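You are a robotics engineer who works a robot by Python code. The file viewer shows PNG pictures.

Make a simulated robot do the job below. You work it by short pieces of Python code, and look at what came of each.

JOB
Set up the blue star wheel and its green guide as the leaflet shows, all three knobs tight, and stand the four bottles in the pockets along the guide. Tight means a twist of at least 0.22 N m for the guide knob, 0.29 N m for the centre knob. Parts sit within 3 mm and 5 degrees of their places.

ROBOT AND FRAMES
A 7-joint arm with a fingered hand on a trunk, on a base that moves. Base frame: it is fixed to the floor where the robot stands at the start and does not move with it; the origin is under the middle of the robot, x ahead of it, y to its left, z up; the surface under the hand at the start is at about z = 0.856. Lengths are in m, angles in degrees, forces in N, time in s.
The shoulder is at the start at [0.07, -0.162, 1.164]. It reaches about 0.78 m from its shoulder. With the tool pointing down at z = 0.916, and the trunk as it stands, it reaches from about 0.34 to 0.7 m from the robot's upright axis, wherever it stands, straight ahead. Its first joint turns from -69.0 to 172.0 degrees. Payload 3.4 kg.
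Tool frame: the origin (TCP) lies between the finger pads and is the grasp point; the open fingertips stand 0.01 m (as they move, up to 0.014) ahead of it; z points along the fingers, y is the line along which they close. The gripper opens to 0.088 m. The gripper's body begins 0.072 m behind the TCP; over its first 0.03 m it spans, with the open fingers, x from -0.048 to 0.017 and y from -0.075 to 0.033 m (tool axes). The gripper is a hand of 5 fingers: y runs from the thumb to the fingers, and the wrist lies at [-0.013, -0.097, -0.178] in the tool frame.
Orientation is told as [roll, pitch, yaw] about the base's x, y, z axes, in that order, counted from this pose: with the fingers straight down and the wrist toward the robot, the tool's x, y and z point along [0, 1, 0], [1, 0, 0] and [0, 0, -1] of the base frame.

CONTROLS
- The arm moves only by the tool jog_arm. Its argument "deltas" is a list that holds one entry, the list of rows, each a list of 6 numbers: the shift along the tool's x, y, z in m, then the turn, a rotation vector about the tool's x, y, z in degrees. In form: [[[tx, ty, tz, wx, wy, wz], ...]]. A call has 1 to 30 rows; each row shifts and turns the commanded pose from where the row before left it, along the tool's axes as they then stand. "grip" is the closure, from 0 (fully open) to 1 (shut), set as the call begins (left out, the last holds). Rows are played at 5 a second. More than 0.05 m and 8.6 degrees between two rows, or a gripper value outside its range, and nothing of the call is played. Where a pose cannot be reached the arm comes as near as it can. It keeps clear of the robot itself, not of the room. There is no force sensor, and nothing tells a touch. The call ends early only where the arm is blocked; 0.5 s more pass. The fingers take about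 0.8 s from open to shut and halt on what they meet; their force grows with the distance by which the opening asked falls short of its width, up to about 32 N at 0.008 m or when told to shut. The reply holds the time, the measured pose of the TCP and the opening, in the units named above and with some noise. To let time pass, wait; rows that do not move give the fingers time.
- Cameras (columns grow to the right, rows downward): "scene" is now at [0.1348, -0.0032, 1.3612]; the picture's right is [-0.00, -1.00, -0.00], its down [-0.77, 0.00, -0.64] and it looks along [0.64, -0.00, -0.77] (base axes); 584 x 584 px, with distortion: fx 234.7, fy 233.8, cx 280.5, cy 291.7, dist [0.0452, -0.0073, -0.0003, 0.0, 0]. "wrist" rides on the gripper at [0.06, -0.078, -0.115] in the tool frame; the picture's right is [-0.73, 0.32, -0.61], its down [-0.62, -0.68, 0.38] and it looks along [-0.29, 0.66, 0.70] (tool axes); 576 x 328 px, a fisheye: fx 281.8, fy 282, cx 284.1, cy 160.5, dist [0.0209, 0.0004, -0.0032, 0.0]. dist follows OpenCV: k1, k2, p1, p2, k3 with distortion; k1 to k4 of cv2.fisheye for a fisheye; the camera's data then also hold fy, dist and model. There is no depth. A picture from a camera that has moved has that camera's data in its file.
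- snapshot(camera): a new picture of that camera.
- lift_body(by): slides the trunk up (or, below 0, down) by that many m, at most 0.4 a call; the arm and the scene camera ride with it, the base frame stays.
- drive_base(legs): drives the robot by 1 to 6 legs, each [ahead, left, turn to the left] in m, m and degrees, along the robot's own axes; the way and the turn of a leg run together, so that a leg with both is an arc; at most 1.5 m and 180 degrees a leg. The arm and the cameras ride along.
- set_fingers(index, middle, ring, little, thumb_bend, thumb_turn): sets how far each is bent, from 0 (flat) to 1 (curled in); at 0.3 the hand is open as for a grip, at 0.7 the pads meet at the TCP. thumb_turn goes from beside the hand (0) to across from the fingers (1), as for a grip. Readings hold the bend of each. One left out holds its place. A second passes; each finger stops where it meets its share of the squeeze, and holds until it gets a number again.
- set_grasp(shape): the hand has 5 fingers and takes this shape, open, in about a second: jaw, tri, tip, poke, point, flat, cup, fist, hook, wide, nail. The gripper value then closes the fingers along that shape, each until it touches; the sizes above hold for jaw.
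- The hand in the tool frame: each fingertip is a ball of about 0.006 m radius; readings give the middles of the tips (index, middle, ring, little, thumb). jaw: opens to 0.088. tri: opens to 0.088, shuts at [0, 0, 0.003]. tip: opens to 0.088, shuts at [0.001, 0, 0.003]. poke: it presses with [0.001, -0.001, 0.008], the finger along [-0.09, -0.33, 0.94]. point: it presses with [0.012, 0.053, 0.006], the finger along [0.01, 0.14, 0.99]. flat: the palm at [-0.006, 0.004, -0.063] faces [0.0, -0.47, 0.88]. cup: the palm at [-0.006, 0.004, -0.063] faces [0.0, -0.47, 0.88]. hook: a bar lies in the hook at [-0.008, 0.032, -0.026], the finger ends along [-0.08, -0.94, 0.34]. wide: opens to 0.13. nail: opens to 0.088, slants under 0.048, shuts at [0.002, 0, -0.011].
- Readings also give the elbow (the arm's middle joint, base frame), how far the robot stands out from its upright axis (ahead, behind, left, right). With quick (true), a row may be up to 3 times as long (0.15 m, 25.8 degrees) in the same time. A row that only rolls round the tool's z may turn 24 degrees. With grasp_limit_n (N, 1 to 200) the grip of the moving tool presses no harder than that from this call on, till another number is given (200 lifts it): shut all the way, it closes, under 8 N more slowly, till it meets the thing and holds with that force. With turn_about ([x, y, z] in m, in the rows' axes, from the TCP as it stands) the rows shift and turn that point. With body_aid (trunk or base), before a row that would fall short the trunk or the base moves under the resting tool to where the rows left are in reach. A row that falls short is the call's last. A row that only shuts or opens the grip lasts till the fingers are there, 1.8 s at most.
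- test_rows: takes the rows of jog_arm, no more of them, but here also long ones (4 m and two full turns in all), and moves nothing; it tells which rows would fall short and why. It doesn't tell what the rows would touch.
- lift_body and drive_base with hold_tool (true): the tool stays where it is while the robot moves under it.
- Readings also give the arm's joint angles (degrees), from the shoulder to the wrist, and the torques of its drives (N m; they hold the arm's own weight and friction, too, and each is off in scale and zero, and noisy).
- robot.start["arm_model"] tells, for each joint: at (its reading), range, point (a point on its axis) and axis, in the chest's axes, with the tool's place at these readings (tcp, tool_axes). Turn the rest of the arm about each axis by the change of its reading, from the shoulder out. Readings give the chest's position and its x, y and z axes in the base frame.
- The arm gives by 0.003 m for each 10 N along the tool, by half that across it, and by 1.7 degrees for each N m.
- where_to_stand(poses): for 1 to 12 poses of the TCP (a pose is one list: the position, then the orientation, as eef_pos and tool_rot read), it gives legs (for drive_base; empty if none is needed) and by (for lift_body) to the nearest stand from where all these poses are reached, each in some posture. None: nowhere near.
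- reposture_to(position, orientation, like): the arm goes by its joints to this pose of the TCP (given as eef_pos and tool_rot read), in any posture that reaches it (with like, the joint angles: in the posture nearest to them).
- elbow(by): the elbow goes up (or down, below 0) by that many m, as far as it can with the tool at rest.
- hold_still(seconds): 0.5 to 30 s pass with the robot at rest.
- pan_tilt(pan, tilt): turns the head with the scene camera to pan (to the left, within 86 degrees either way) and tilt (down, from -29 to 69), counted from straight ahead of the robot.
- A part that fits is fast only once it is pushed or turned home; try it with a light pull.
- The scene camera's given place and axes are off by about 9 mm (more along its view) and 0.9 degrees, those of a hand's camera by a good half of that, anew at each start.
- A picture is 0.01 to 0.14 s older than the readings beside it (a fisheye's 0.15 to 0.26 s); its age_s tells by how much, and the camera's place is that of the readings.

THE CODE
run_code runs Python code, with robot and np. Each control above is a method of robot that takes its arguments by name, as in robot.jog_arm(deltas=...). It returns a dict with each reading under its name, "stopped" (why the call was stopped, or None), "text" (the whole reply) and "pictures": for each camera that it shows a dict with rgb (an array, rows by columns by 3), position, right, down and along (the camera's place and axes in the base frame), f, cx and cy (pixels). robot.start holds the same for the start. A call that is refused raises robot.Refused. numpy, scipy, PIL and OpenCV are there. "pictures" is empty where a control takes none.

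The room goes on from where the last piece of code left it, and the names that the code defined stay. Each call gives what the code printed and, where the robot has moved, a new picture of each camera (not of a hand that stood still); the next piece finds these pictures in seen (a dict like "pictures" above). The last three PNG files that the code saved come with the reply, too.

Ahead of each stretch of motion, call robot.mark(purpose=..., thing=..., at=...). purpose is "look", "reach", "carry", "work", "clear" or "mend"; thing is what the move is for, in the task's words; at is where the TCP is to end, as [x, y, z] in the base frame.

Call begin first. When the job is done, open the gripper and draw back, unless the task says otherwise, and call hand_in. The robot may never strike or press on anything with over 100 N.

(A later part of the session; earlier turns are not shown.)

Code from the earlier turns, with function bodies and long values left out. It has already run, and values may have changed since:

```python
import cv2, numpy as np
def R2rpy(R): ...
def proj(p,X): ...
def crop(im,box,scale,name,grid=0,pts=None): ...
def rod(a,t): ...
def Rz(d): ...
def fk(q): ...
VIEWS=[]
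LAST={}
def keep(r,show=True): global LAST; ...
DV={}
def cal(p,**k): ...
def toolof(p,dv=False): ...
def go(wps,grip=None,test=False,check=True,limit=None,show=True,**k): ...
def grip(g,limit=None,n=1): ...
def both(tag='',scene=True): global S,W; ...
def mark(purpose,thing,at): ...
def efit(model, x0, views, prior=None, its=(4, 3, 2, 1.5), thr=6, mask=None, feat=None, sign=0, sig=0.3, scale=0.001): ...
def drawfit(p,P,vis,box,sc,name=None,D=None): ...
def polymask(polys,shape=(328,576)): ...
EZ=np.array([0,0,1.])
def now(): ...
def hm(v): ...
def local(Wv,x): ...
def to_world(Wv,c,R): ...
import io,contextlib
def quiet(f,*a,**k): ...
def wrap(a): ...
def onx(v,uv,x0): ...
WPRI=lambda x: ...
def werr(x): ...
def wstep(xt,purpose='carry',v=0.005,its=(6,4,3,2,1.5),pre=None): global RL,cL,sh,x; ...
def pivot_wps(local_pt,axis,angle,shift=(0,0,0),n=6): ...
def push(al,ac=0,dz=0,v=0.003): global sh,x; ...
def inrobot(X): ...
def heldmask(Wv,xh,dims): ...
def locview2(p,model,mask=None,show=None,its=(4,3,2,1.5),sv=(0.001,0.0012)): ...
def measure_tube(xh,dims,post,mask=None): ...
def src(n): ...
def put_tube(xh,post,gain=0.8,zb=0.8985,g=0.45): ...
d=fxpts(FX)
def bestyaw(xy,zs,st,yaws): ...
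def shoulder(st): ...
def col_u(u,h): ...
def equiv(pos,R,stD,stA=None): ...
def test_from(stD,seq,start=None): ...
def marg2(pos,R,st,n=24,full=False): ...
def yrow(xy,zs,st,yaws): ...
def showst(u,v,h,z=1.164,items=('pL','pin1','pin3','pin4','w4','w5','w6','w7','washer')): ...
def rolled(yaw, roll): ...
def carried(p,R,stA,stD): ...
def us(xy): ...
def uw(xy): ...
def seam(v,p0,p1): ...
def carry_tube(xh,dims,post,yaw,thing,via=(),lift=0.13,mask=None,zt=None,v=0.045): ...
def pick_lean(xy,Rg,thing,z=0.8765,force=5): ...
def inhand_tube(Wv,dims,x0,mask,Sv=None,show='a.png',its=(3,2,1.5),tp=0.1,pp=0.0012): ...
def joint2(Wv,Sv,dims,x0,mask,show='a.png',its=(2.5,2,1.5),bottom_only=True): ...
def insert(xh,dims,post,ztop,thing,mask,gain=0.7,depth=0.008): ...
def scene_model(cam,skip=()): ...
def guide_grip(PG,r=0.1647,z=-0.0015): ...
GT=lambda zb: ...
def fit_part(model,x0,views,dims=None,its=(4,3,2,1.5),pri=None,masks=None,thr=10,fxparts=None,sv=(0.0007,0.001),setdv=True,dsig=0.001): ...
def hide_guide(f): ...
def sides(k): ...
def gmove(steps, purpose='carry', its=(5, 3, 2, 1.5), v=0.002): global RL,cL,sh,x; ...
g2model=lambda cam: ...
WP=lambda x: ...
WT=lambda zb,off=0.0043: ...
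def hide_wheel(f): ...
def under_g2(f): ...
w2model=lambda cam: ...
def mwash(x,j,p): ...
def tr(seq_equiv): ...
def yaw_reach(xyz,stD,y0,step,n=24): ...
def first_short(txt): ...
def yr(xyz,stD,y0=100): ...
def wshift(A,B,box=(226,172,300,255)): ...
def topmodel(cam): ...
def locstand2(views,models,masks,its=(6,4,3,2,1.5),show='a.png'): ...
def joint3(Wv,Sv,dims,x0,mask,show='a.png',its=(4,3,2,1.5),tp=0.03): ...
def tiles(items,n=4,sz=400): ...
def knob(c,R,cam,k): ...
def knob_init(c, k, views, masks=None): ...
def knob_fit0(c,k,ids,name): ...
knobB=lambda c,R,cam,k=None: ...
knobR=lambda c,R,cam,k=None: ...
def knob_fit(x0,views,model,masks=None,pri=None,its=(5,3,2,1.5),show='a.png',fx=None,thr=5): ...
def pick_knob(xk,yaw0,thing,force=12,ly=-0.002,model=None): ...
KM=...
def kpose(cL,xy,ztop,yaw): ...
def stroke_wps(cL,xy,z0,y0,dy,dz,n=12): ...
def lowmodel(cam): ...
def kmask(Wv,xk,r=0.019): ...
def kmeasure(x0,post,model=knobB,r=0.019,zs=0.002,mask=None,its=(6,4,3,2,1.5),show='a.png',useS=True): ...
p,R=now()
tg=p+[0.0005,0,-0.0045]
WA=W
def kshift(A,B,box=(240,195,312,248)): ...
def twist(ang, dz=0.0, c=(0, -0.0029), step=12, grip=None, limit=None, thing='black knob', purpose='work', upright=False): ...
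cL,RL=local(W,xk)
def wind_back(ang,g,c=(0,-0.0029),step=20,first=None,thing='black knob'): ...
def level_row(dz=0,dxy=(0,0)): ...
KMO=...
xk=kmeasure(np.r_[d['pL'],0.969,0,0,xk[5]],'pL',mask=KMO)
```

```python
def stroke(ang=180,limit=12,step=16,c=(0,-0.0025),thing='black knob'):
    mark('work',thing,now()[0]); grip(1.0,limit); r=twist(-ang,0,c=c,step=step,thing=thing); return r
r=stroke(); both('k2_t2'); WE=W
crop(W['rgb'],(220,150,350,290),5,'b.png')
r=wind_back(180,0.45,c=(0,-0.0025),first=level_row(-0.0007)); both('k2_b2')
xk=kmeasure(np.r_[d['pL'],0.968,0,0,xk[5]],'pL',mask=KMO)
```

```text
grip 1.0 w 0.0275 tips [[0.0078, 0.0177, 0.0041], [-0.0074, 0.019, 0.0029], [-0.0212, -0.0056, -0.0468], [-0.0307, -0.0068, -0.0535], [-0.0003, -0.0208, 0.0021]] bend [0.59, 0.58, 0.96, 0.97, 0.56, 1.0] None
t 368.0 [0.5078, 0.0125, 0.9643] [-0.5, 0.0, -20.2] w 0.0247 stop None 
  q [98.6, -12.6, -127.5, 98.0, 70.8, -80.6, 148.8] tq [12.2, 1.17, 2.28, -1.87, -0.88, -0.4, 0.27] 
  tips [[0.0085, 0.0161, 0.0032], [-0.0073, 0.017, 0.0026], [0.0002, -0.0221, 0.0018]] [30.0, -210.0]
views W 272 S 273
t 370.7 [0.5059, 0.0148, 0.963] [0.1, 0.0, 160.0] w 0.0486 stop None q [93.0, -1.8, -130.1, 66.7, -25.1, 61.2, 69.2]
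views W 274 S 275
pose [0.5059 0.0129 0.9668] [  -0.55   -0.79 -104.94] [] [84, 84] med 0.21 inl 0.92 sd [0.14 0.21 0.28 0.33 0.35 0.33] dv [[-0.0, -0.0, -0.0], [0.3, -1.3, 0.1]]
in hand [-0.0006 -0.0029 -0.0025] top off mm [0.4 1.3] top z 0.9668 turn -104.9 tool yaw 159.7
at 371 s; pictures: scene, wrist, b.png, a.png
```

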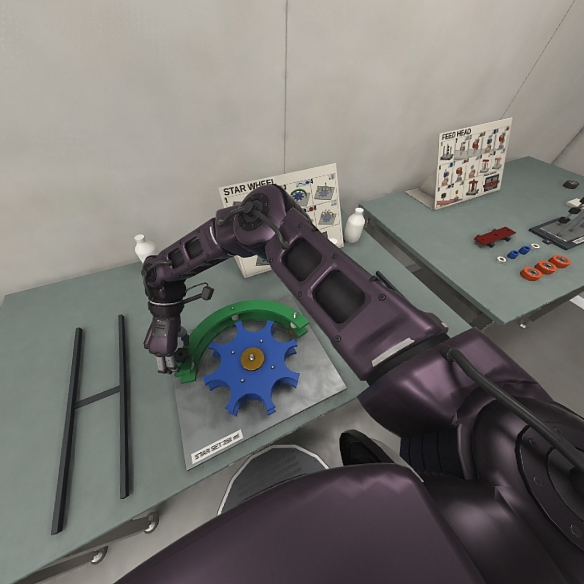

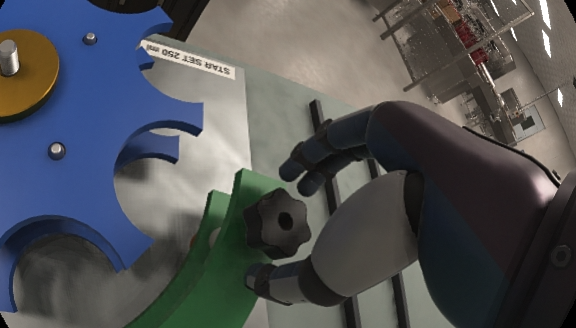

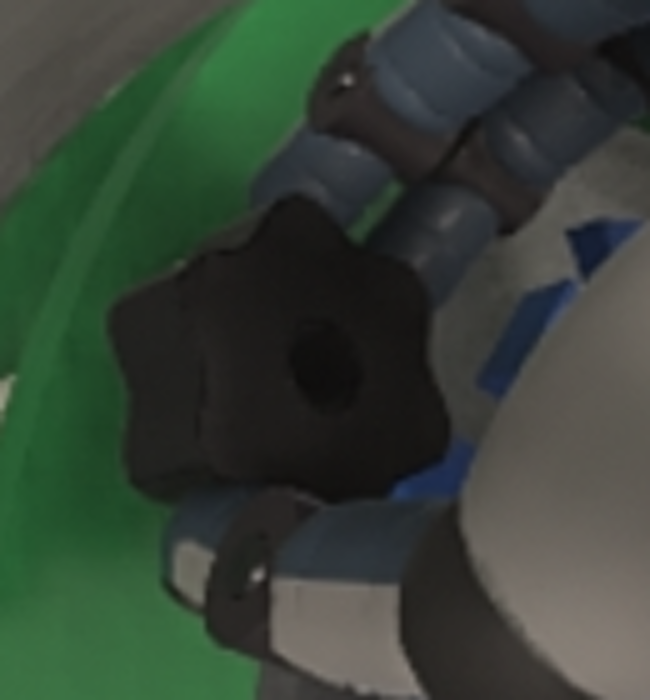

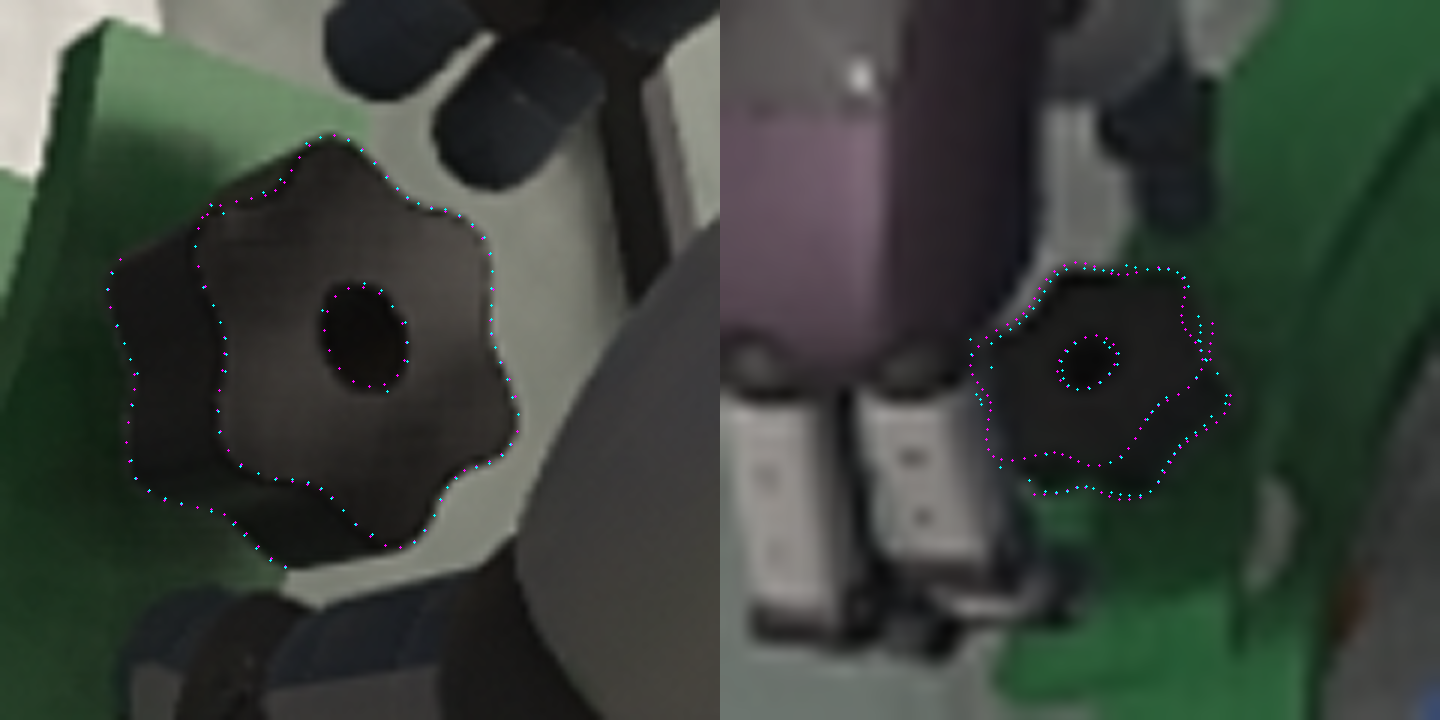

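```python
def kend(post,z,phase,model=knobB,mask=None,r=0.019):
    # knob in the closed hand: turn relative to the tool
    t,Rt=toolof(W,True); yaw=R2rpy(Rt)[2]; best=None
    q=cal(W); c=t+Rt@np.array([0,-0.0025,-0.003])
    for ph in (0,12,24,36,48):
        x0=np.r_[c,0,0,np.radians(yaw+30+ph)]
        def m(x,j,p): return model(x[:3],rod([0,0,1],x[3]),p['position'])
        x_,info=efit(m,np.r_[c,x0[5]],[q],mask=[KM if mask is None else mask],prior=lambda x:np.r_[(x[:3]-c)/0.0015],its=(5,3,2,1.5),thr=4)
        sc=info['n']*info['inl']
        if best is None or sc>best[0]: best=(sc,x_,info)
    sc,x_,info=best; lag=(np.degrees(x_[3])-yaw-30+30)%60-30
    print('knob turn %.1f (mod 60: %.1f) lag behind hand %.1f  n %d inl %.2f'%(np.degrees(x_[3]),np.degrees(x_[3])%60,lag,info['n'],info['inl']),Rt.T@(x_[:3]-t))
    P,T,v=model(x_[:3],rod([0,0,1],x_[3]),q['position']); drawfit(q,P,v,(210,140,350,290),5,'b.png'); return x_
r=stroke(); both('k2_t3'); xe=kend('pL',0.965,0)
print('previous stroke end:'); W_=W; W=WE; kend('pL',0.965,0); W=W_; xe=kend('pL',0.965,0)
```

```text
grip 1.0 w 0.0261 tips [[0.0072, 0.0169, 0.0037], [-0.0072, 0.0187, 0.0027], [-0.0212, -0.0062, -0.0481], [-0.031, -0.0069, -0.053], [0.0001, -0.0223, 0.002]] bend [0.59, 0.58, 0.96, 0.97, 0.57, 1.0] None
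t 375.1 [0.5082, 0.0128, 0.9635] [0.3, 0.0, -20.2] w 0.0233 stop None 
  q [98.3, -12.4, -127.4, 98.5, 69.9, -80.7, 149.6] tq [12.01, 1.04, 2.29, -1.84, -1.21, -0.69, 0.25] 
  tips [[0.0071, 0.0152, 0.0028], [-0.0087, 0.0167, 0.0031], [-0.0009, -0.0201, 0.0025]] [40.0, -210.0]
views W 276 S 277
knob turn 21.5 (mod 60: 21.5) lag behind hand 11.6  n 50 inl 0.86 [ 0.0012 -0.0026 -0.0047]
previous stroke end:
knob turn 15.0 (mod 60: 15.0) lag behind hand 5.1  n 49 inl 0.94 [ 0.0012 -0.0032 -0.0044]
knob turn 21.5 (mod 60: 21.5) lag behind hand 11.6  n 50 inl 0.86 [ 0.0012 -0.0026 -0.0047]
at 375 s; pictures: scene, wrist, b.png
```

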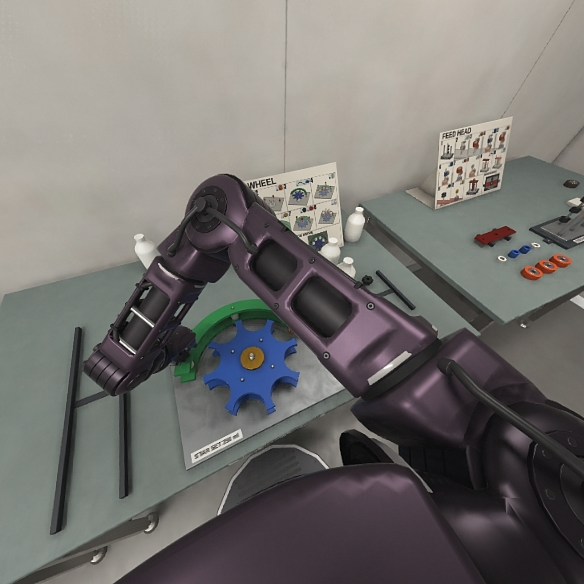

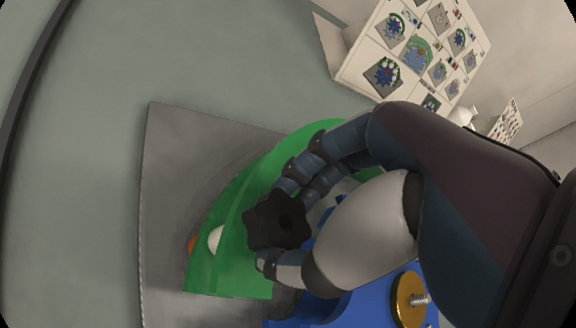

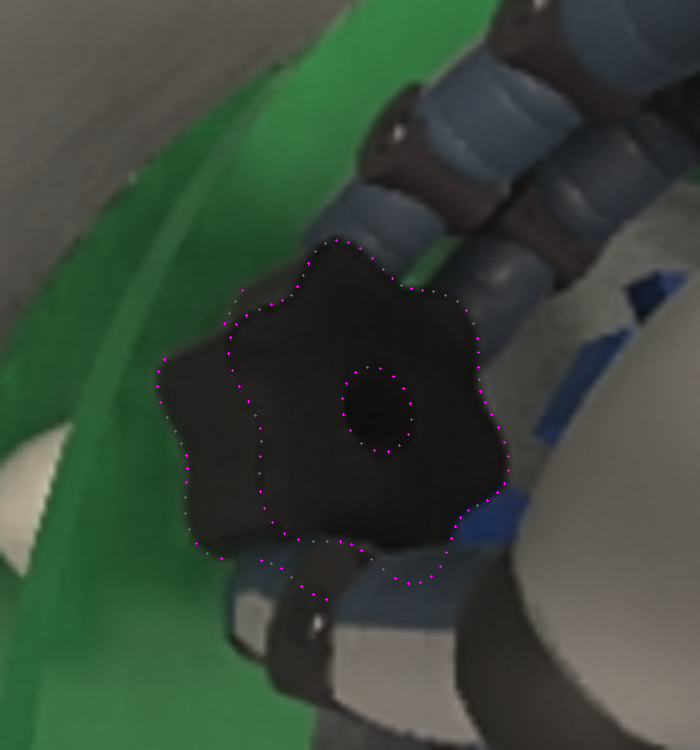

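```python
for i in range(3):
    r=robot.snapshot(camera='wrist'); print({k:v for k,v in r.items() if k not in('pictures',)})
print(robot.test_rows(deltas=[[[0,0,0,0,0,0]]]))
```

```text
{'stopped': None, 'text': 'taken', 'taken': ''}
{'stopped': None, 'text': 'taken', 'taken': ''}
{'stopped': None, 'text': 'taken', 'taken': ''}
{'stopped': None, 'text': 'every row is in reach\nfingertips at the last pose, as now bent (base frame): [[0.527, 0.014, 0.961], [0.523, -0.001, 0.961], [0.499, -0.006, 1.019], [0.494, -0.015, 1.023], [0.49, 0.019, 0.962]]', 'every row is in reach': '', 'fingertips at the last pose, as now bent (base frame)': [[0.527, 0.014, 0.961], [0.523, -0.001, 0.961], [0.499, -0.006, 1.019], [0.494, -0.015, 1.023], [0.49, 0.019, 0.962]], 'pictures': {}}
at 375 s; pictures: scene, wrist
```

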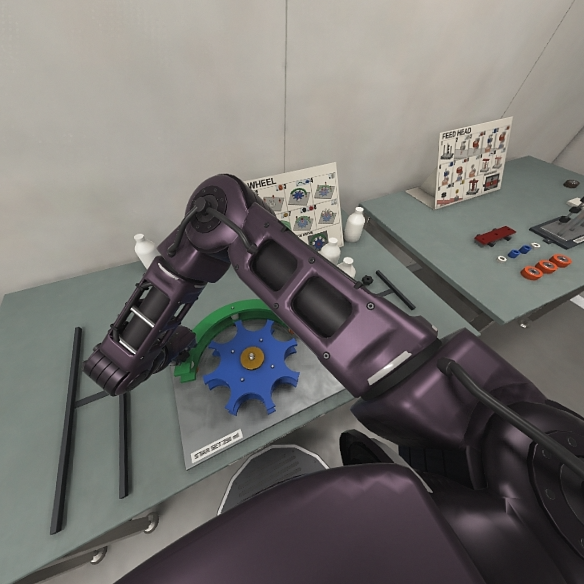

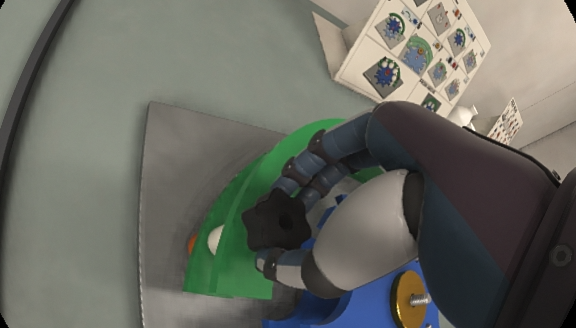

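```python
r=wind_back(191,0.45,c=(0,-0.0025),first=level_row(-0.0012)); both('k2_b3')
xk=kmeasure(np.r_[d['pL'],0.9655,0,0,xe[3]],'pL',mask=KMO); print(LAST['joint torques'])
```

```text
t 378.0 [0.5057, 0.0149, 0.9629] [0.0, -0.2, 171.1] w 0.0492 stop None q [89.4, -3.0, -123.2, 61.2, -34.3, 72.2, 65.3]
views W 278 S 279
pose [0.5076 0.0116 0.9669] [-1.16  0.39 22.8 ] [] [74, 82] med 0.19 inl 0.83 sd [0.17 0.2  0.31 0.38 0.43 0.39] dv [[-0.0, 0.0, -0.0], [0.2, -1.4, -0.0]]
in hand [ 0.0021 -0.0068 -0.004 ] top off mm [2. 0.] top z 0.9669 turn 22.8 tool yaw 171.0
[12.79, -0.44, 2.12, -0.59, 0.48, 0.27, 0.15]
at 378 s; pictures: scene, wrist, a.png
```

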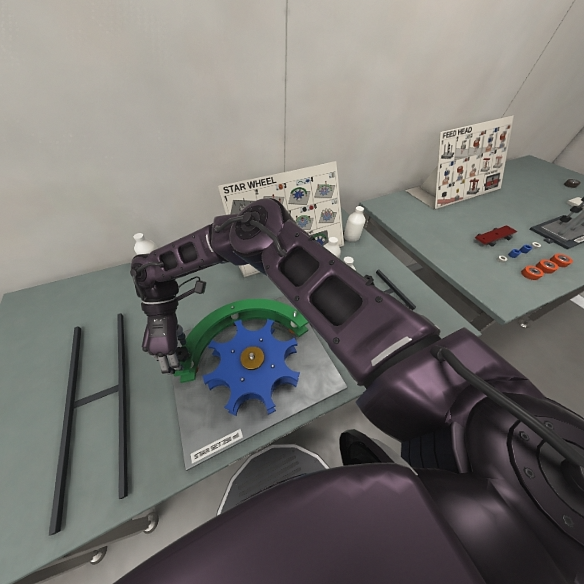

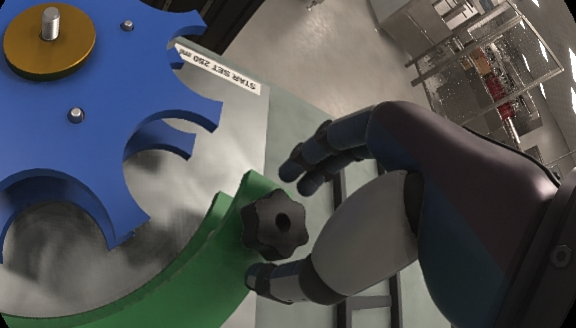

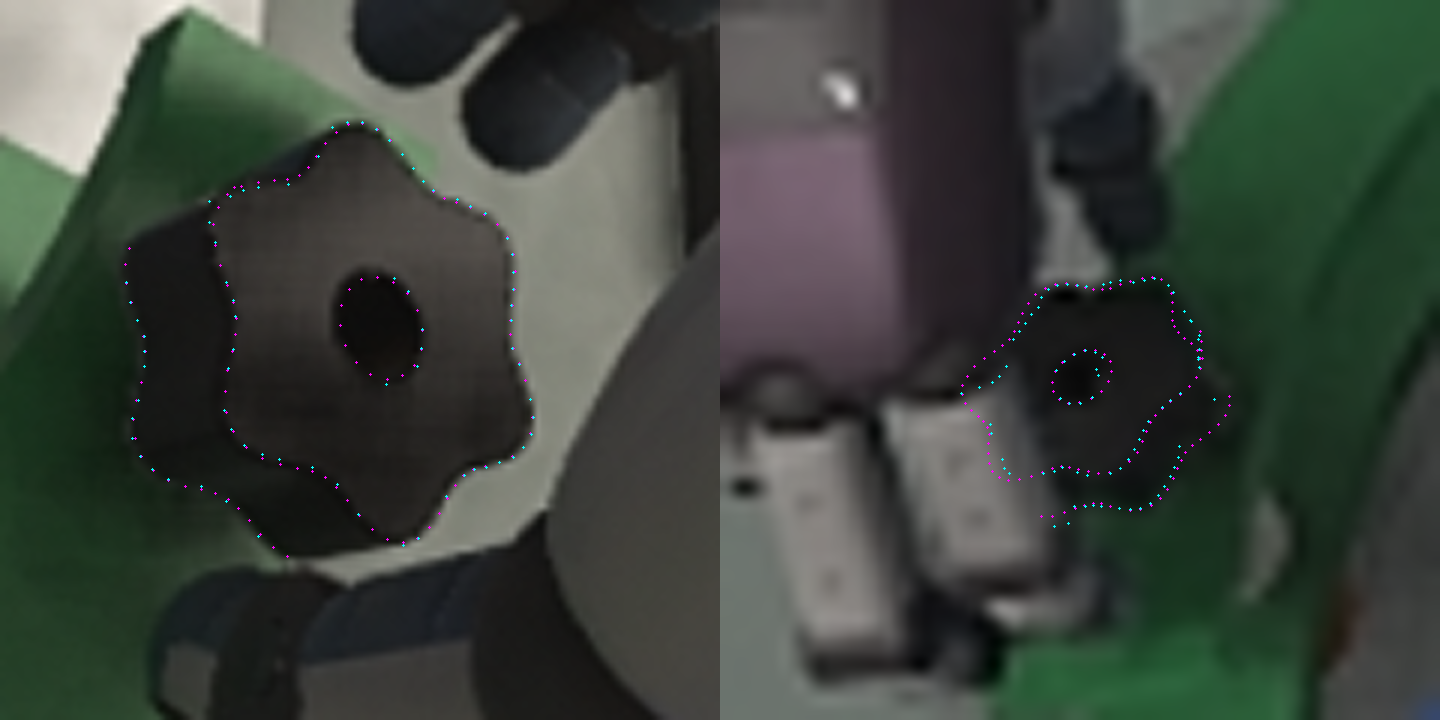

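```python
def kaxis(Wv,post,z0,turn,model=knobB,mask=None,r=0.019,show=None,xy=None):
    xy=d[post] if xy is None else xy; x0=np.r_[xy,z0,0,0,turn]; DV[Wv['id']]=np.zeros(6)
    quiet(locview2,Wv,lowmodel,kmask(Wv,x0,r),None,(7,5,3,2,1.5),(0.002,0.002))
    def m(x,j,_):
        q=cal(Wv,dv=x[2:8]); cam=q['position']; P,T,v=model(np.r_[xy,x[0]],rod([0,0,1],x[1]),cam); P2,T2,v2=lowmodel(cam)
        uv=proj(q,P2).round().astype(int); ok=(uv[:,0]>=0)&(uv[:,0]<576)&(uv[:,1]>=0)&(uv[:,1]<328); v2=v2&ok; v2[ok]&=~km[uv[ok,1],uv[ok,0]]
        return np.vstack([P,P2]),np.vstack([T,T2]),np.r_[v,v2],q
    km=kmask(Wv,x0,r)|hm(Wv)
    x,info=efit(m,np.r_[z0,turn,DV[Wv['id']]],[Wv],prior=lambda x:x[2:8]/0.002,its=(6,4,3,2,1.5),thr=5,mask=KMO if mask is None else mask,sig=0.4)
    DV[Wv['id']]=x[2:8]; xk_=np.r_[xy,x[0],0,0,x[1]]
    print(Wv['id'],'top z %.4f +-%.2f'%(x[0],info['sd'][0]*1000),'turn %.1f'%(np.degrees(x[1])%60),'n',info['n'],'med %.2f'%info['med'],'in hand',local(Wv,xk_)[0],'tool yaw %.1f'%R2rpy(toolof(Wv,True)[1])[2],'dv',(x[2:5]*1000).round(1))
    if show: P,T,v,q=m(x,0,None); drawfit(q,P,v,(0,0,400,328),3,show,D=info['D'][0])
    return xk_
kaxis(VIEWS[266],'pL',0.970,np.radians(70.5),mask=KM); kaxis(VIEWS[270],'pL',0.9685,np.radians(-107)); kaxis(VIEWS[274],'pL',0.967,np.radians(-105)); xk=kaxis(W,'pL',0.9655,np.radians(22.8),show='a.png')
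```

```text
266 top z 0.9706 +-0.14 turn 9.4 n 147 med 0.18 in hand [ 0.0004 -0.003  -0.0041] tool yaw 159.9 dv [-1.5 -1.4  0.4]
270 top z 0.9698 +-0.15 turn 11.5 n 155 med 0.21 in hand [ 0.001  -0.0014 -0.0051] tool yaw 158.8 dv [-1.4 -1.9  1. ]
274 top z 0.9691 +-0.14 turn 14.8 n 171 med 0.24 in hand [ 0.0009 -0.002  -0.0044] tool yaw 159.4 dv [-1.4 -2.5  1.6]
278 top z 0.9685 +-0.14 turn 21.9 n 178 med 0.22 in hand [ 0.0023 -0.0039 -0.0051] tool yaw 170.7 dv [-2.9 -0.4  0.8]
at 378 s; pictures: a.png
```

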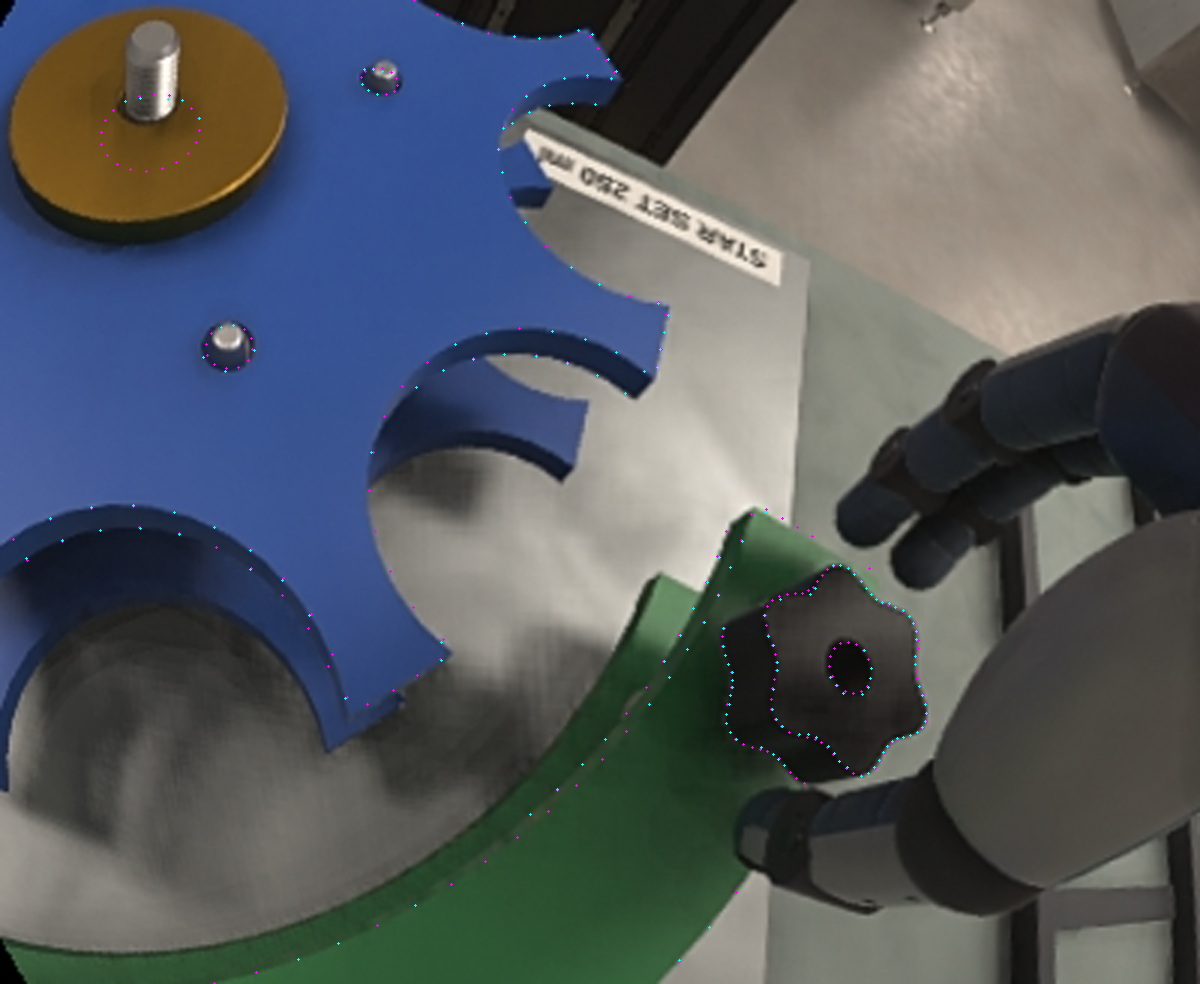

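```python
def stroke(ang=183,limit=12,step=19,c=(0,-0.0025),thing='black knob',pre=2):
    p,R=now(); n=int(np.ceil(abs(ang)/step))+1; wts=np.ones(n); wts[0]=wts[-1]=0.5; wts/=wts.sum()
    rows=[[0.0]*6]*pre+[[0,0,0,0,0,float(ang*w_)] for w_ in wts]
    mark('work',thing,p); r=keep(robot.jog_arm(deltas=[rows],grip=1.0,grasp_limit_n=limit,turn_about=[float(c[0]),float(c[1]),0.0]),False)
    print('  stroke t',r['time_s'],r['eef_pos'],r['tool_rot'],'w',r['grip_width'],'stop',r['stopped'],'tq',r['joint torques'],'tips',[r['fingertips'][i] for i in (0,1,4)]); return r
def recentre(xk,c=(0,-0.0025,-0.0035),gain=0.7,dz=0):
    cl=local(W,xk)[0]; e=(cl-np.array(c))*gain; e[2]+=-dz
    row=level_row(); row[:3]=e; return row
def knob_lag(model=knobB,mask=None):
    t,Rt=toolof(W,True); yaw=R2rpy(Rt)[2]; o=io.StringIO()
    with contextlib.redirect_stdout(o): x_=kend('',0,0,model=model,mask=mask)
    lag=(np.degrees(x_[3])-yaw)%60-30; return x_,lag,yaw
def cycle(post,xk,ytop,model=knobB,thing='black knob',g=0.45,limit=12,ang=183,pitch=0.00125,c=(0,-0.0025),km=None,kmo=None,r=0.019,maxlag=10):
    # hand is open at the top of the window: pinch, turn, look, open, wind back, look
    yaw0=R2rpy(toolof(W,True)[1])[2]; lag0=(np.degrees(xk[5])-yaw0)%60-30
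    stroke(ang,limit,c=c,thing=thing); quiet(both,'turned',False)
    xe,lag,yaw=knob_lag(model,km); print('  lag %.1f -> %.1f'%(lag0,lag))
    if abs(lag-lag0)>maxlag or LAST['stopped']: return None,xe
    back=lag+60*round((((ytop-yaw)%360)-lag)/60)
    quiet(wind_back,back,g,c,20,ROW,thing); quiet(both,'back',False)
    return kaxis(W,post,xk[2]-pitch*ang/360,xe[3],model,kmo,r),xe
# first re-centre while the fingers close
ROW=np.zeros(6)
e=recentre(xk); print(e)
def stroke(ang=183,limit=12,step=19,c=(0,-0.0025),thing='black knob',pre=2):
    global PRE
    p,R=now(); n=int(np.ceil(abs(ang)/step))+1; wts=np.ones(n); wts[0]=wts[-1]=0.5; wts/=wts.sum()
    rows=[[float(v) for v in PRE]]+[[0.0]*6]*(pre-1)+[[0,0,0,0,0,float(ang*w_)] for w_ in wts]; PRE=np.zeros(6)
    mark('work',thing,p); r=keep(robot.jog_arm(deltas=[rows],grip=1.0,grasp_limit_n=limit,turn_about=[float(c[0]),float(c[1]),0.0]),False)
    print('  stroke t',r['time_s'],r['eef_pos'],r['tool_rot'],'w',r['grip_width'],'stop',r['stopped'],'tq',r['joint torques'],'tips',[r['fingertips'][i] for i in (0,1,4)]); return r
for i in range(3):
    PRE=recentre(xk,gain=0.6); PRE[3:]=0; PRE[2]=0.6*(local(W,xk)[0][2]+0.0042)
    xn,xe=cycle('pL',xk,170)
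    if xn is None: print('lagging'); break
    xk=xn
```

```text
[ 0.0016 -0.001  -0.0012  0.2141  0.0032 -0.    ]
  stroke t 381.3 [0.5082, 0.0104, 0.9636] [0.0, 0.2, -12.5] w 0.0228 stop None tq [12.86, 1.69, 2.01, -1.8, -0.68, -1.32, 0.1] tips [[0.0078, 0.0147, 0.0034], [-0.0079, 0.0141, 0.0026], [-0.0009, -0.022, 0.0029]]
  lag 1.2 -> 21.5
lagging
at 381 s; pictures: scene, wrist, b.png
```

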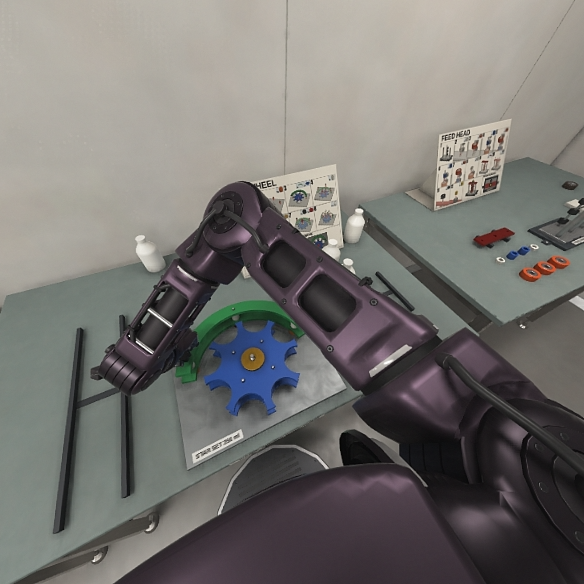

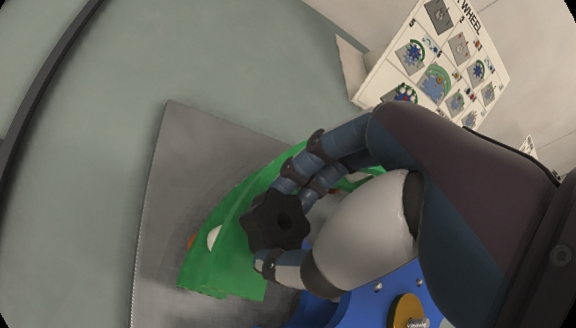

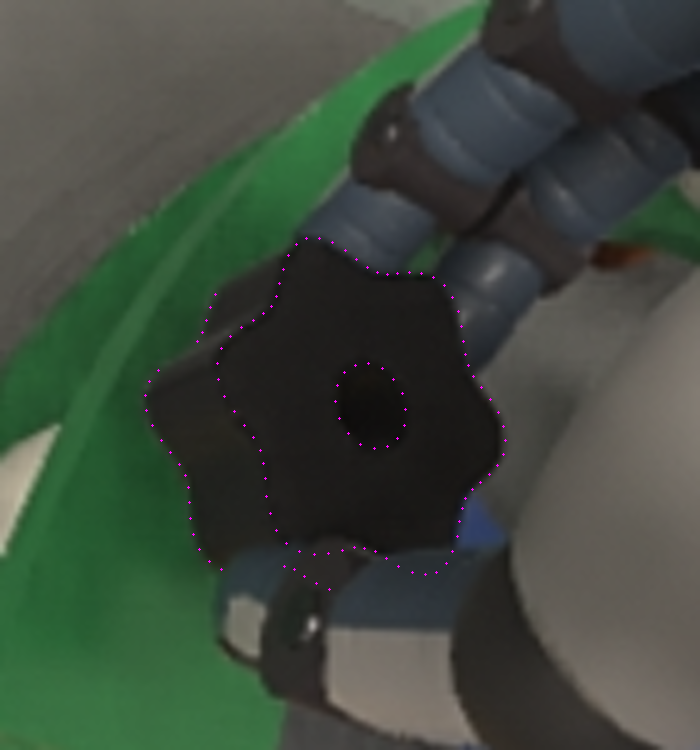

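```python
t,Rt=toolof(W,True); yaw=R2rpy(Rt)[2]; lag=(np.degrees(xe[3])-yaw)%60-30; back=lag+60*round((((155-yaw)%360)-lag)/60); print(yaw,lag,back)
r=wind_back(back,0.45,c=(0,-0.0025)); both('k2_b4'); print(LAST['joint torques'])
xk=kaxis(W,'pL',0.968,xe[3],show='a.png')
```

```text
-12.477847728928928 21.502267467977063 141.50226746797705
t 384.8 [0.5066, 0.0134, 0.9632] [-0.1, -0.1, 129.4] w 0.048 stop None q [103.2, -0.3, -143.9, 83.6, 1.7, 33.0, 74.3]
views W 281 S 282
[11.97, 0.18, 1.82, -1.71, 0.39, 0.16, 0.05]
281 top z 0.9677 +-0.11 turn 37.1 n 146 med 0.19 in hand [ 0.0004 -0.0002 -0.0046] tool yaw 129.1 dv [-0.4 -1.1  0.3]
at 385 s; pictures: scene, wrist, a.png
```

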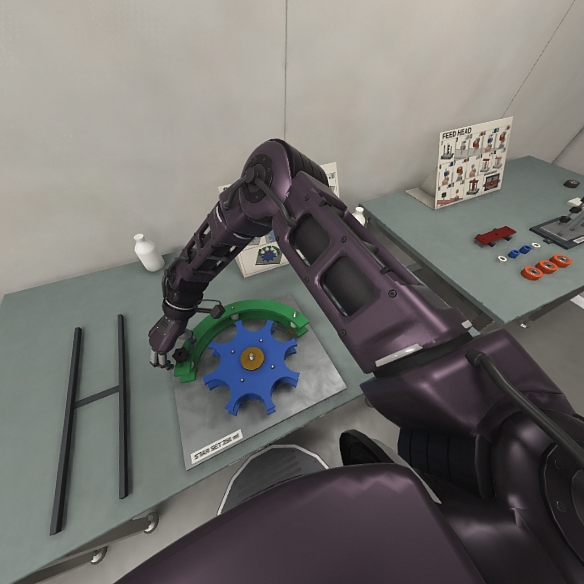

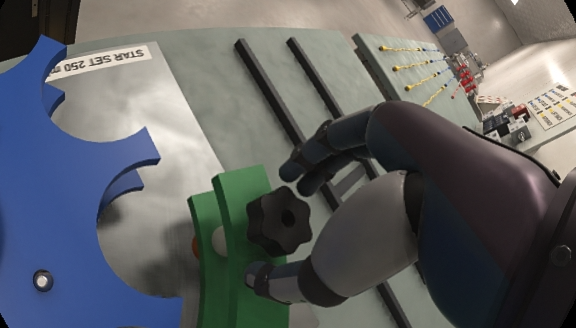

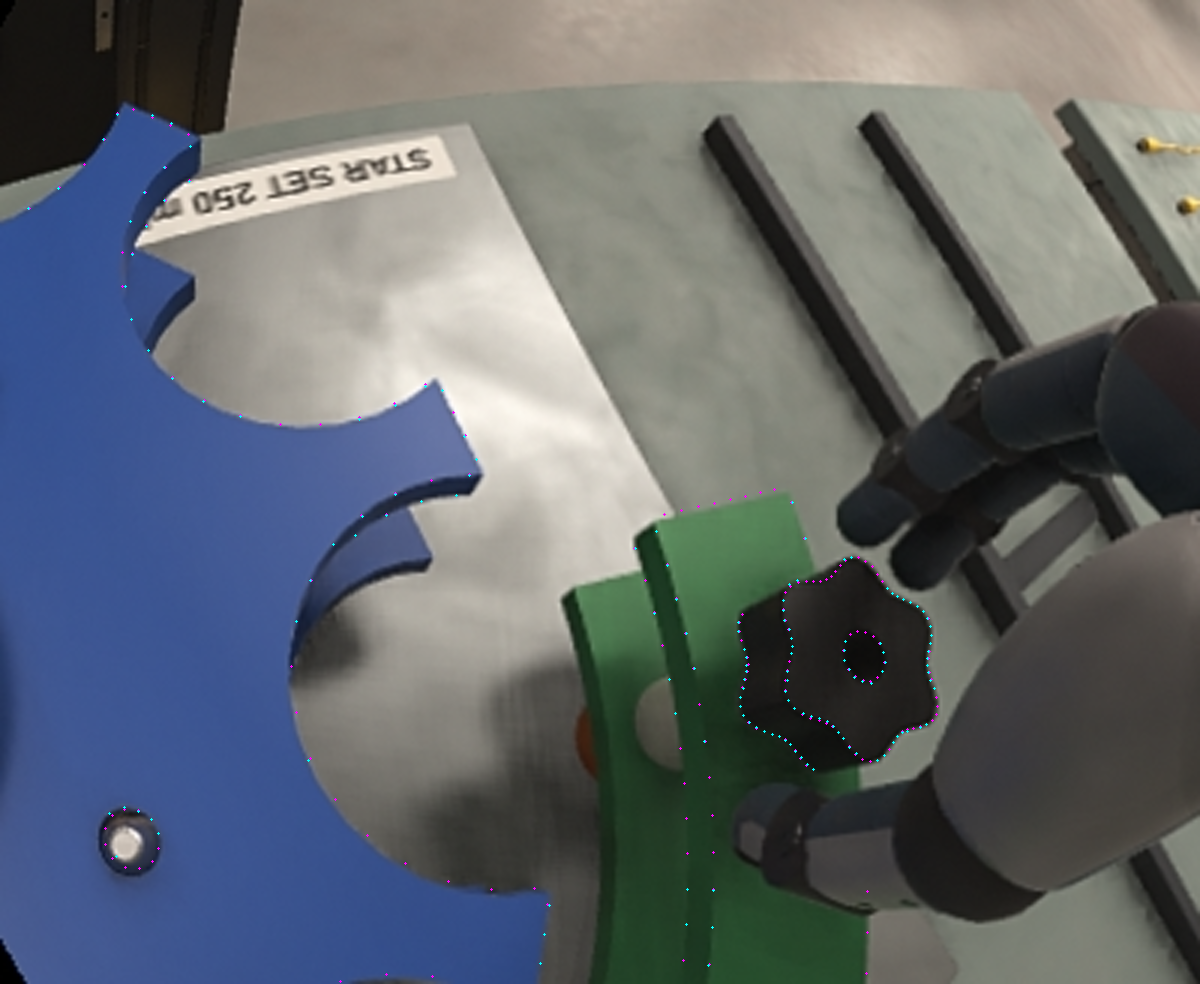

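```python
def stroke(ang=183,limit=12,step=19,c=(0,-0.0025),thing='black knob'):
    p,R=now(); n=int(np.ceil(abs(ang)/step))+1; wts=np.ones(n); wts[0]=wts[-1]=0.5; wts/=wts.sum()
    rows=[[0,0,0,0,0,float(ang*w_)] for w_ in wts]
    mark('work',thing,p); quiet(grip,1.0,limit); r=keep(robot.jog_arm(deltas=[rows],turn_about=[float(c[0]),float(c[1]),0.0]),False)
    print('  stroke t',r['time_s'],r['eef_pos'],r['tool_rot'],'w',r['grip_width'],'stop',r['stopped'],'tq',r['joint torques'],'tips',[r['fingertips'][i] for i in (0,1,4)]); return r
def cycle(post,xk,ytop,ybot,model=knobB,thing='black knob',g=0.45,limit=18,pitch=0.00125,c=(0,-0.0025),km=None,kmo=None,r=0.019,maxlag=10):
    yaw0=R2rpy(toolof(W,True)[1])[2]; lag0=(np.degrees(xk[5])-yaw0)%60-30; ang=(yaw0-ybot)%360
    stroke(ang,limit,c=c,thing=thing); quiet(both,'turned',False)
    xe,lag,yaw=knob_lag(model,km); print('  turned %.0f lag %.1f -> %.1f'%(ang,lag0,lag))
    if abs(lag-lag0)>maxlag or LAST['stopped']: return None,xe
    back=lag+60*np.floor((((ytop-yaw)%360)-lag)/60)
    quiet(wind_back,back,g,c,20,[0,0,pitch*ang/360,0,0,0],thing); quiet(both,'back',False)
    return kaxis(W,post,xk[2]-pitch*ang/360,xe[3],model,kmo,r),xe
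for i in range(2):
    xn,xe=cycle('pL',xk,182,-20)
    if xn is None: print('lagging'); break
    xk=xn
```

```text
stroke t 388.7 [0.5084, 0.0136, 0.9622] [0.2, 0.1, -19.9] w 0.0217 stop None tq [12.13, 2.01, 1.78, -1.98, -0.67, -1.44, 0.11] tips [[0.0066, 0.0174, 0.0032], [-0.0083, 0.0158, 0.0042], [0.0004, -0.0208, 0.0019]]
  turned 149 lag -2.0 -> -2.1
284 top z 0.9675 +-0.14 turn 8.2 n 168 med 0.24 in hand [ 0.0003 -0.0006 -0.0035] tool yaw 157.7 dv [-1.3 -2.7  1. ]
  stroke t 396.7 [0.509, 0.0129, 0.9632] [0.1, 0.0, -19.7] w 0.0218 stop None tq [11.31, 2.29, 1.16, -1.18, -0.07, -1.7, 0.08] tips [[0.0063, 0.0162, 0.0031], [-0.008, 0.0167, 0.0029], [0.0001, -0.0212, 0.0029]]
  turned 178 lag 0.5 -> 0.8
286 top z 0.9669 +-0.13 turn 10.6 n 169 med 0.21 in hand [-0.     -0.0018 -0.0045] tool yaw 161.0 dv [-1.2 -1.4  0.9]
at 401 s; pictures: scene, wrist, b.png
```

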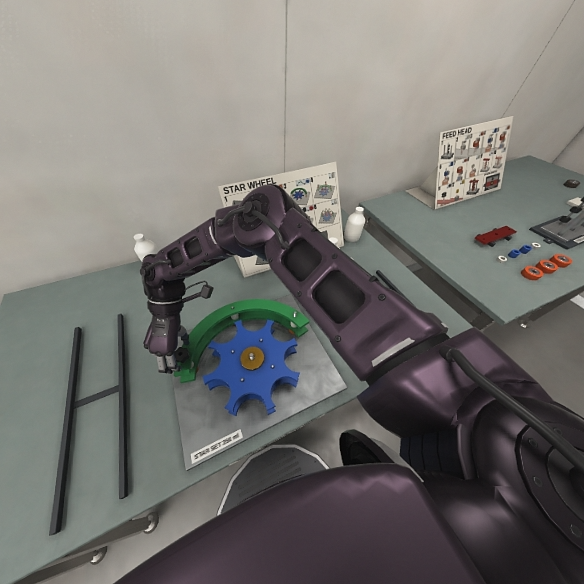

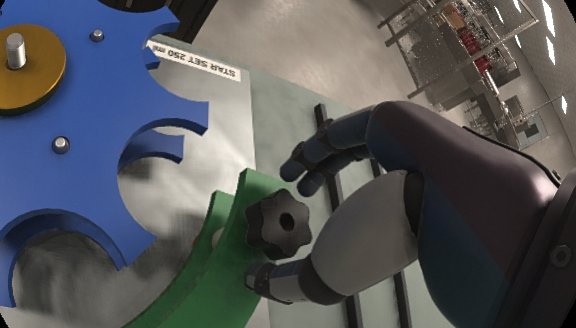

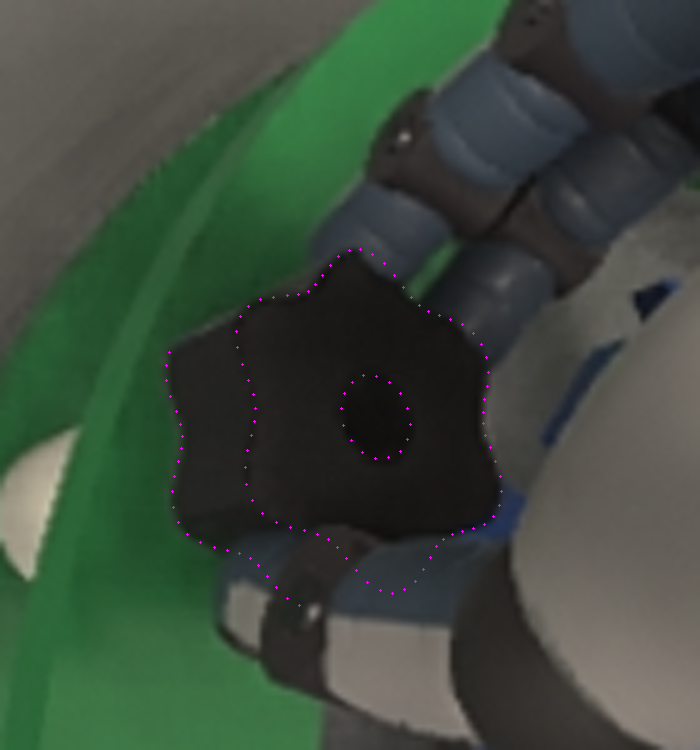

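```python
for i in range(4):
    xn,xe=cycle('pL',xk,182,-14,maxlag=4)
    if xn is None: print('lagging'); break
    dzs=xk[2]-xn[2]; xk=xn
```

```text
stroke t 405.5 [0.5075, 0.0135, 0.961] [-0.3, -0.3, -13.5] w 0.0214 stop None tq [12.96, 2.56, 1.31, -1.69, -0.27, -1.87, 0.0] tips [[0.0081, 0.018, 0.0028], [-0.0079, 0.0169, 0.0036], [-0.0003, -0.0213, 0.002]]
  turned 175 lag -0.4 -> -0.3
288 top z 0.9663 +-0.14 turn 15.9 n 163 med 0.23 in hand [-0.0005 -0.0016 -0.0049] tool yaw 166.0 dv [-1.6 -1.4 -0.6]
  stroke t 413.7 [0.508, 0.0129, 0.962] [0.2, 0.1, -14.1] w 0.0213 stop None tq [11.73, 2.22, 1.58, -1.56, -0.34, -1.62, 0.13] tips [[0.0085, 0.0151, 0.0028], [-0.007, 0.0173, 0.0029], [0.0011, -0.0209, 0.0026]]
  turned 180 lag -0.0 -> 1.6
290 top z 0.9660 +-0.14 turn 17.7 n 172 med 0.21 in hand [-0.0014 -0.0013 -0.0053] tool yaw 167.5 dv [-1.4 -2.1  0.5]
  stroke t 421.8 [0.5082, 0.0119, 0.9607] [-0.2, -0.2, -13.7] w 0.0197 stop None tq [12.56, 2.75, 2.06, -2.25, -0.56, -1.37, 0.42] tips [[0.0082, 0.0161, 0.0034], [-0.0073, 0.0156, 0.0015], [-0.0078, -0.02, 0.0018]]
  turned 182 lag 0.1 -> -23.2
lagging
at 422 s; pictures: scene, wrist, b.png
```

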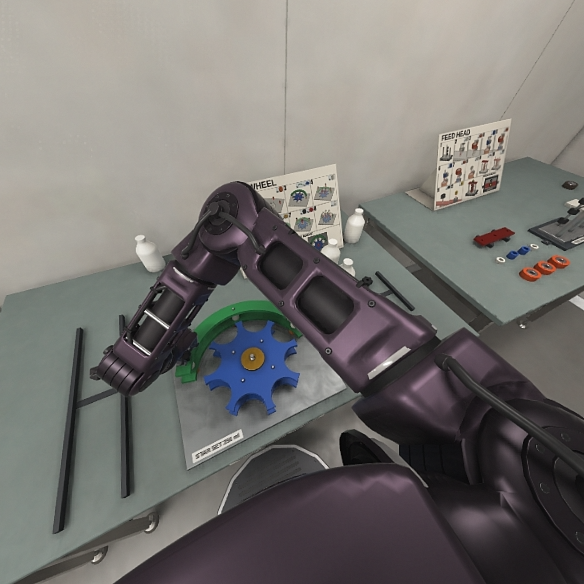

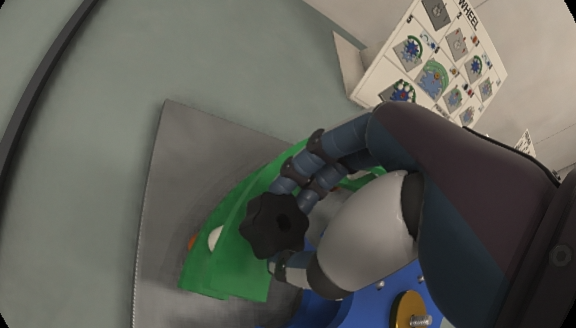

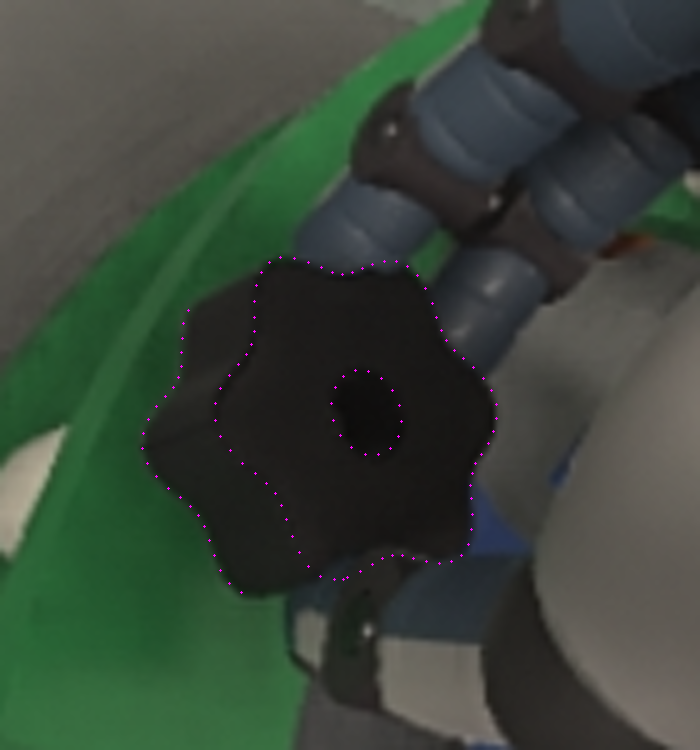

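```python
def jac(r):
    q=np.array(r['joint angles']); x_,Rc,P,A=fk(q); h=r['robot x, y, heading'][2]; Rb=Rz(h)
    return np.vstack([(np.cross(A,x_-P)@Rb.T).T,(A@Rb.T).T])
SIG=np.array([0.5,0.5,0.25,0.25,0.08,0.08,0.04])
def wrench(t1,t0,r):
    J=jac(r); dt=np.array(t1)-np.array(t0); A_=np.vstack([J.T/SIG[:,None],np.diag(1/np.array([8,8,8,0.15,0.15,10.]))]); b=np.r_[dt/SIG,np.zeros(6)]
    w=np.linalg.lstsq(A_,b,rcond=None)[0]; sd=np.sqrt(np.diag(np.linalg.inv(A_.T@A_))); print('dtau',dt.round(2),'F',w[:3].round(1),'M',w[3:].round(2),'sd Mz %.2f'%sd[5]); return w
T1=[LAST['joint torques']]; r=keep(robot.hold_still(seconds=0.5),False); T1.append(r['joint torques']); print(T1,r['tool_rot'],r['fingertips'][4]); WT1=W
mark('clear','black knob',now()[0]); grip(0.45); T0=[LAST['joint torques']]; print(T0,LAST['tool_rot']); both('k2_rel',False)
wrench(np.mean(T1,0),np.mean(T0,0),LAST)
xk=kaxis(W,'pL',0.9653,xe[3],show='a.png'); xa=kaxis(WT1,'pL',0.9653,xe[3],mask=KM)
```

```text
[[12.56, 2.75, 2.06, -2.25, -0.56, -1.37, 0.42], [13.13, 2.91, 2.01, -2.05, -0.87, -1.29, 0.58]] [-0.3, -0.1, -13.6] [-0.0067, -0.0203, 0.0022]
grip 0.45 w 0.048 tips [[0.0077, 0.03, 0.0039], [-0.0076, 0.0305, 0.0033], [-0.0215, -0.0058, -0.0474], [-0.0302, -0.0067, -0.053], [0.0002, -0.0311, 0.002]] bend [0.48, 0.48, 0.96, 0.97, 0.49, 1.0] None
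[[10.41, 0.62, 2.22, -0.35, -0.39, -0.33, 0.07]] [0.0, 0.0, -13.9]
views W 292 S 282
dtau [ 2.44  2.21 -0.19 -1.8  -0.33 -1.    0.43] F [ 3.9 -0.8  3.7] M [ 0.    0.02 -0.45] sd Mz 0.08
292 top z 0.9650 +-0.33 turn 51.3 n 91 med 0.17 in hand [ 0.0014 -0.0056 -0.0037] tool yaw -13.9 dv [ 1.  -2.5 -0.1]
291 top z 0.9649 +-0.38 turn 53.4 n 72 med 0.16 in hand [ 0.0018 -0.0033 -0.0042] tool yaw -13.2 dv [ 0.1 -2.9  0.3]
at 424 s; pictures: scene, wrist, a.png
```

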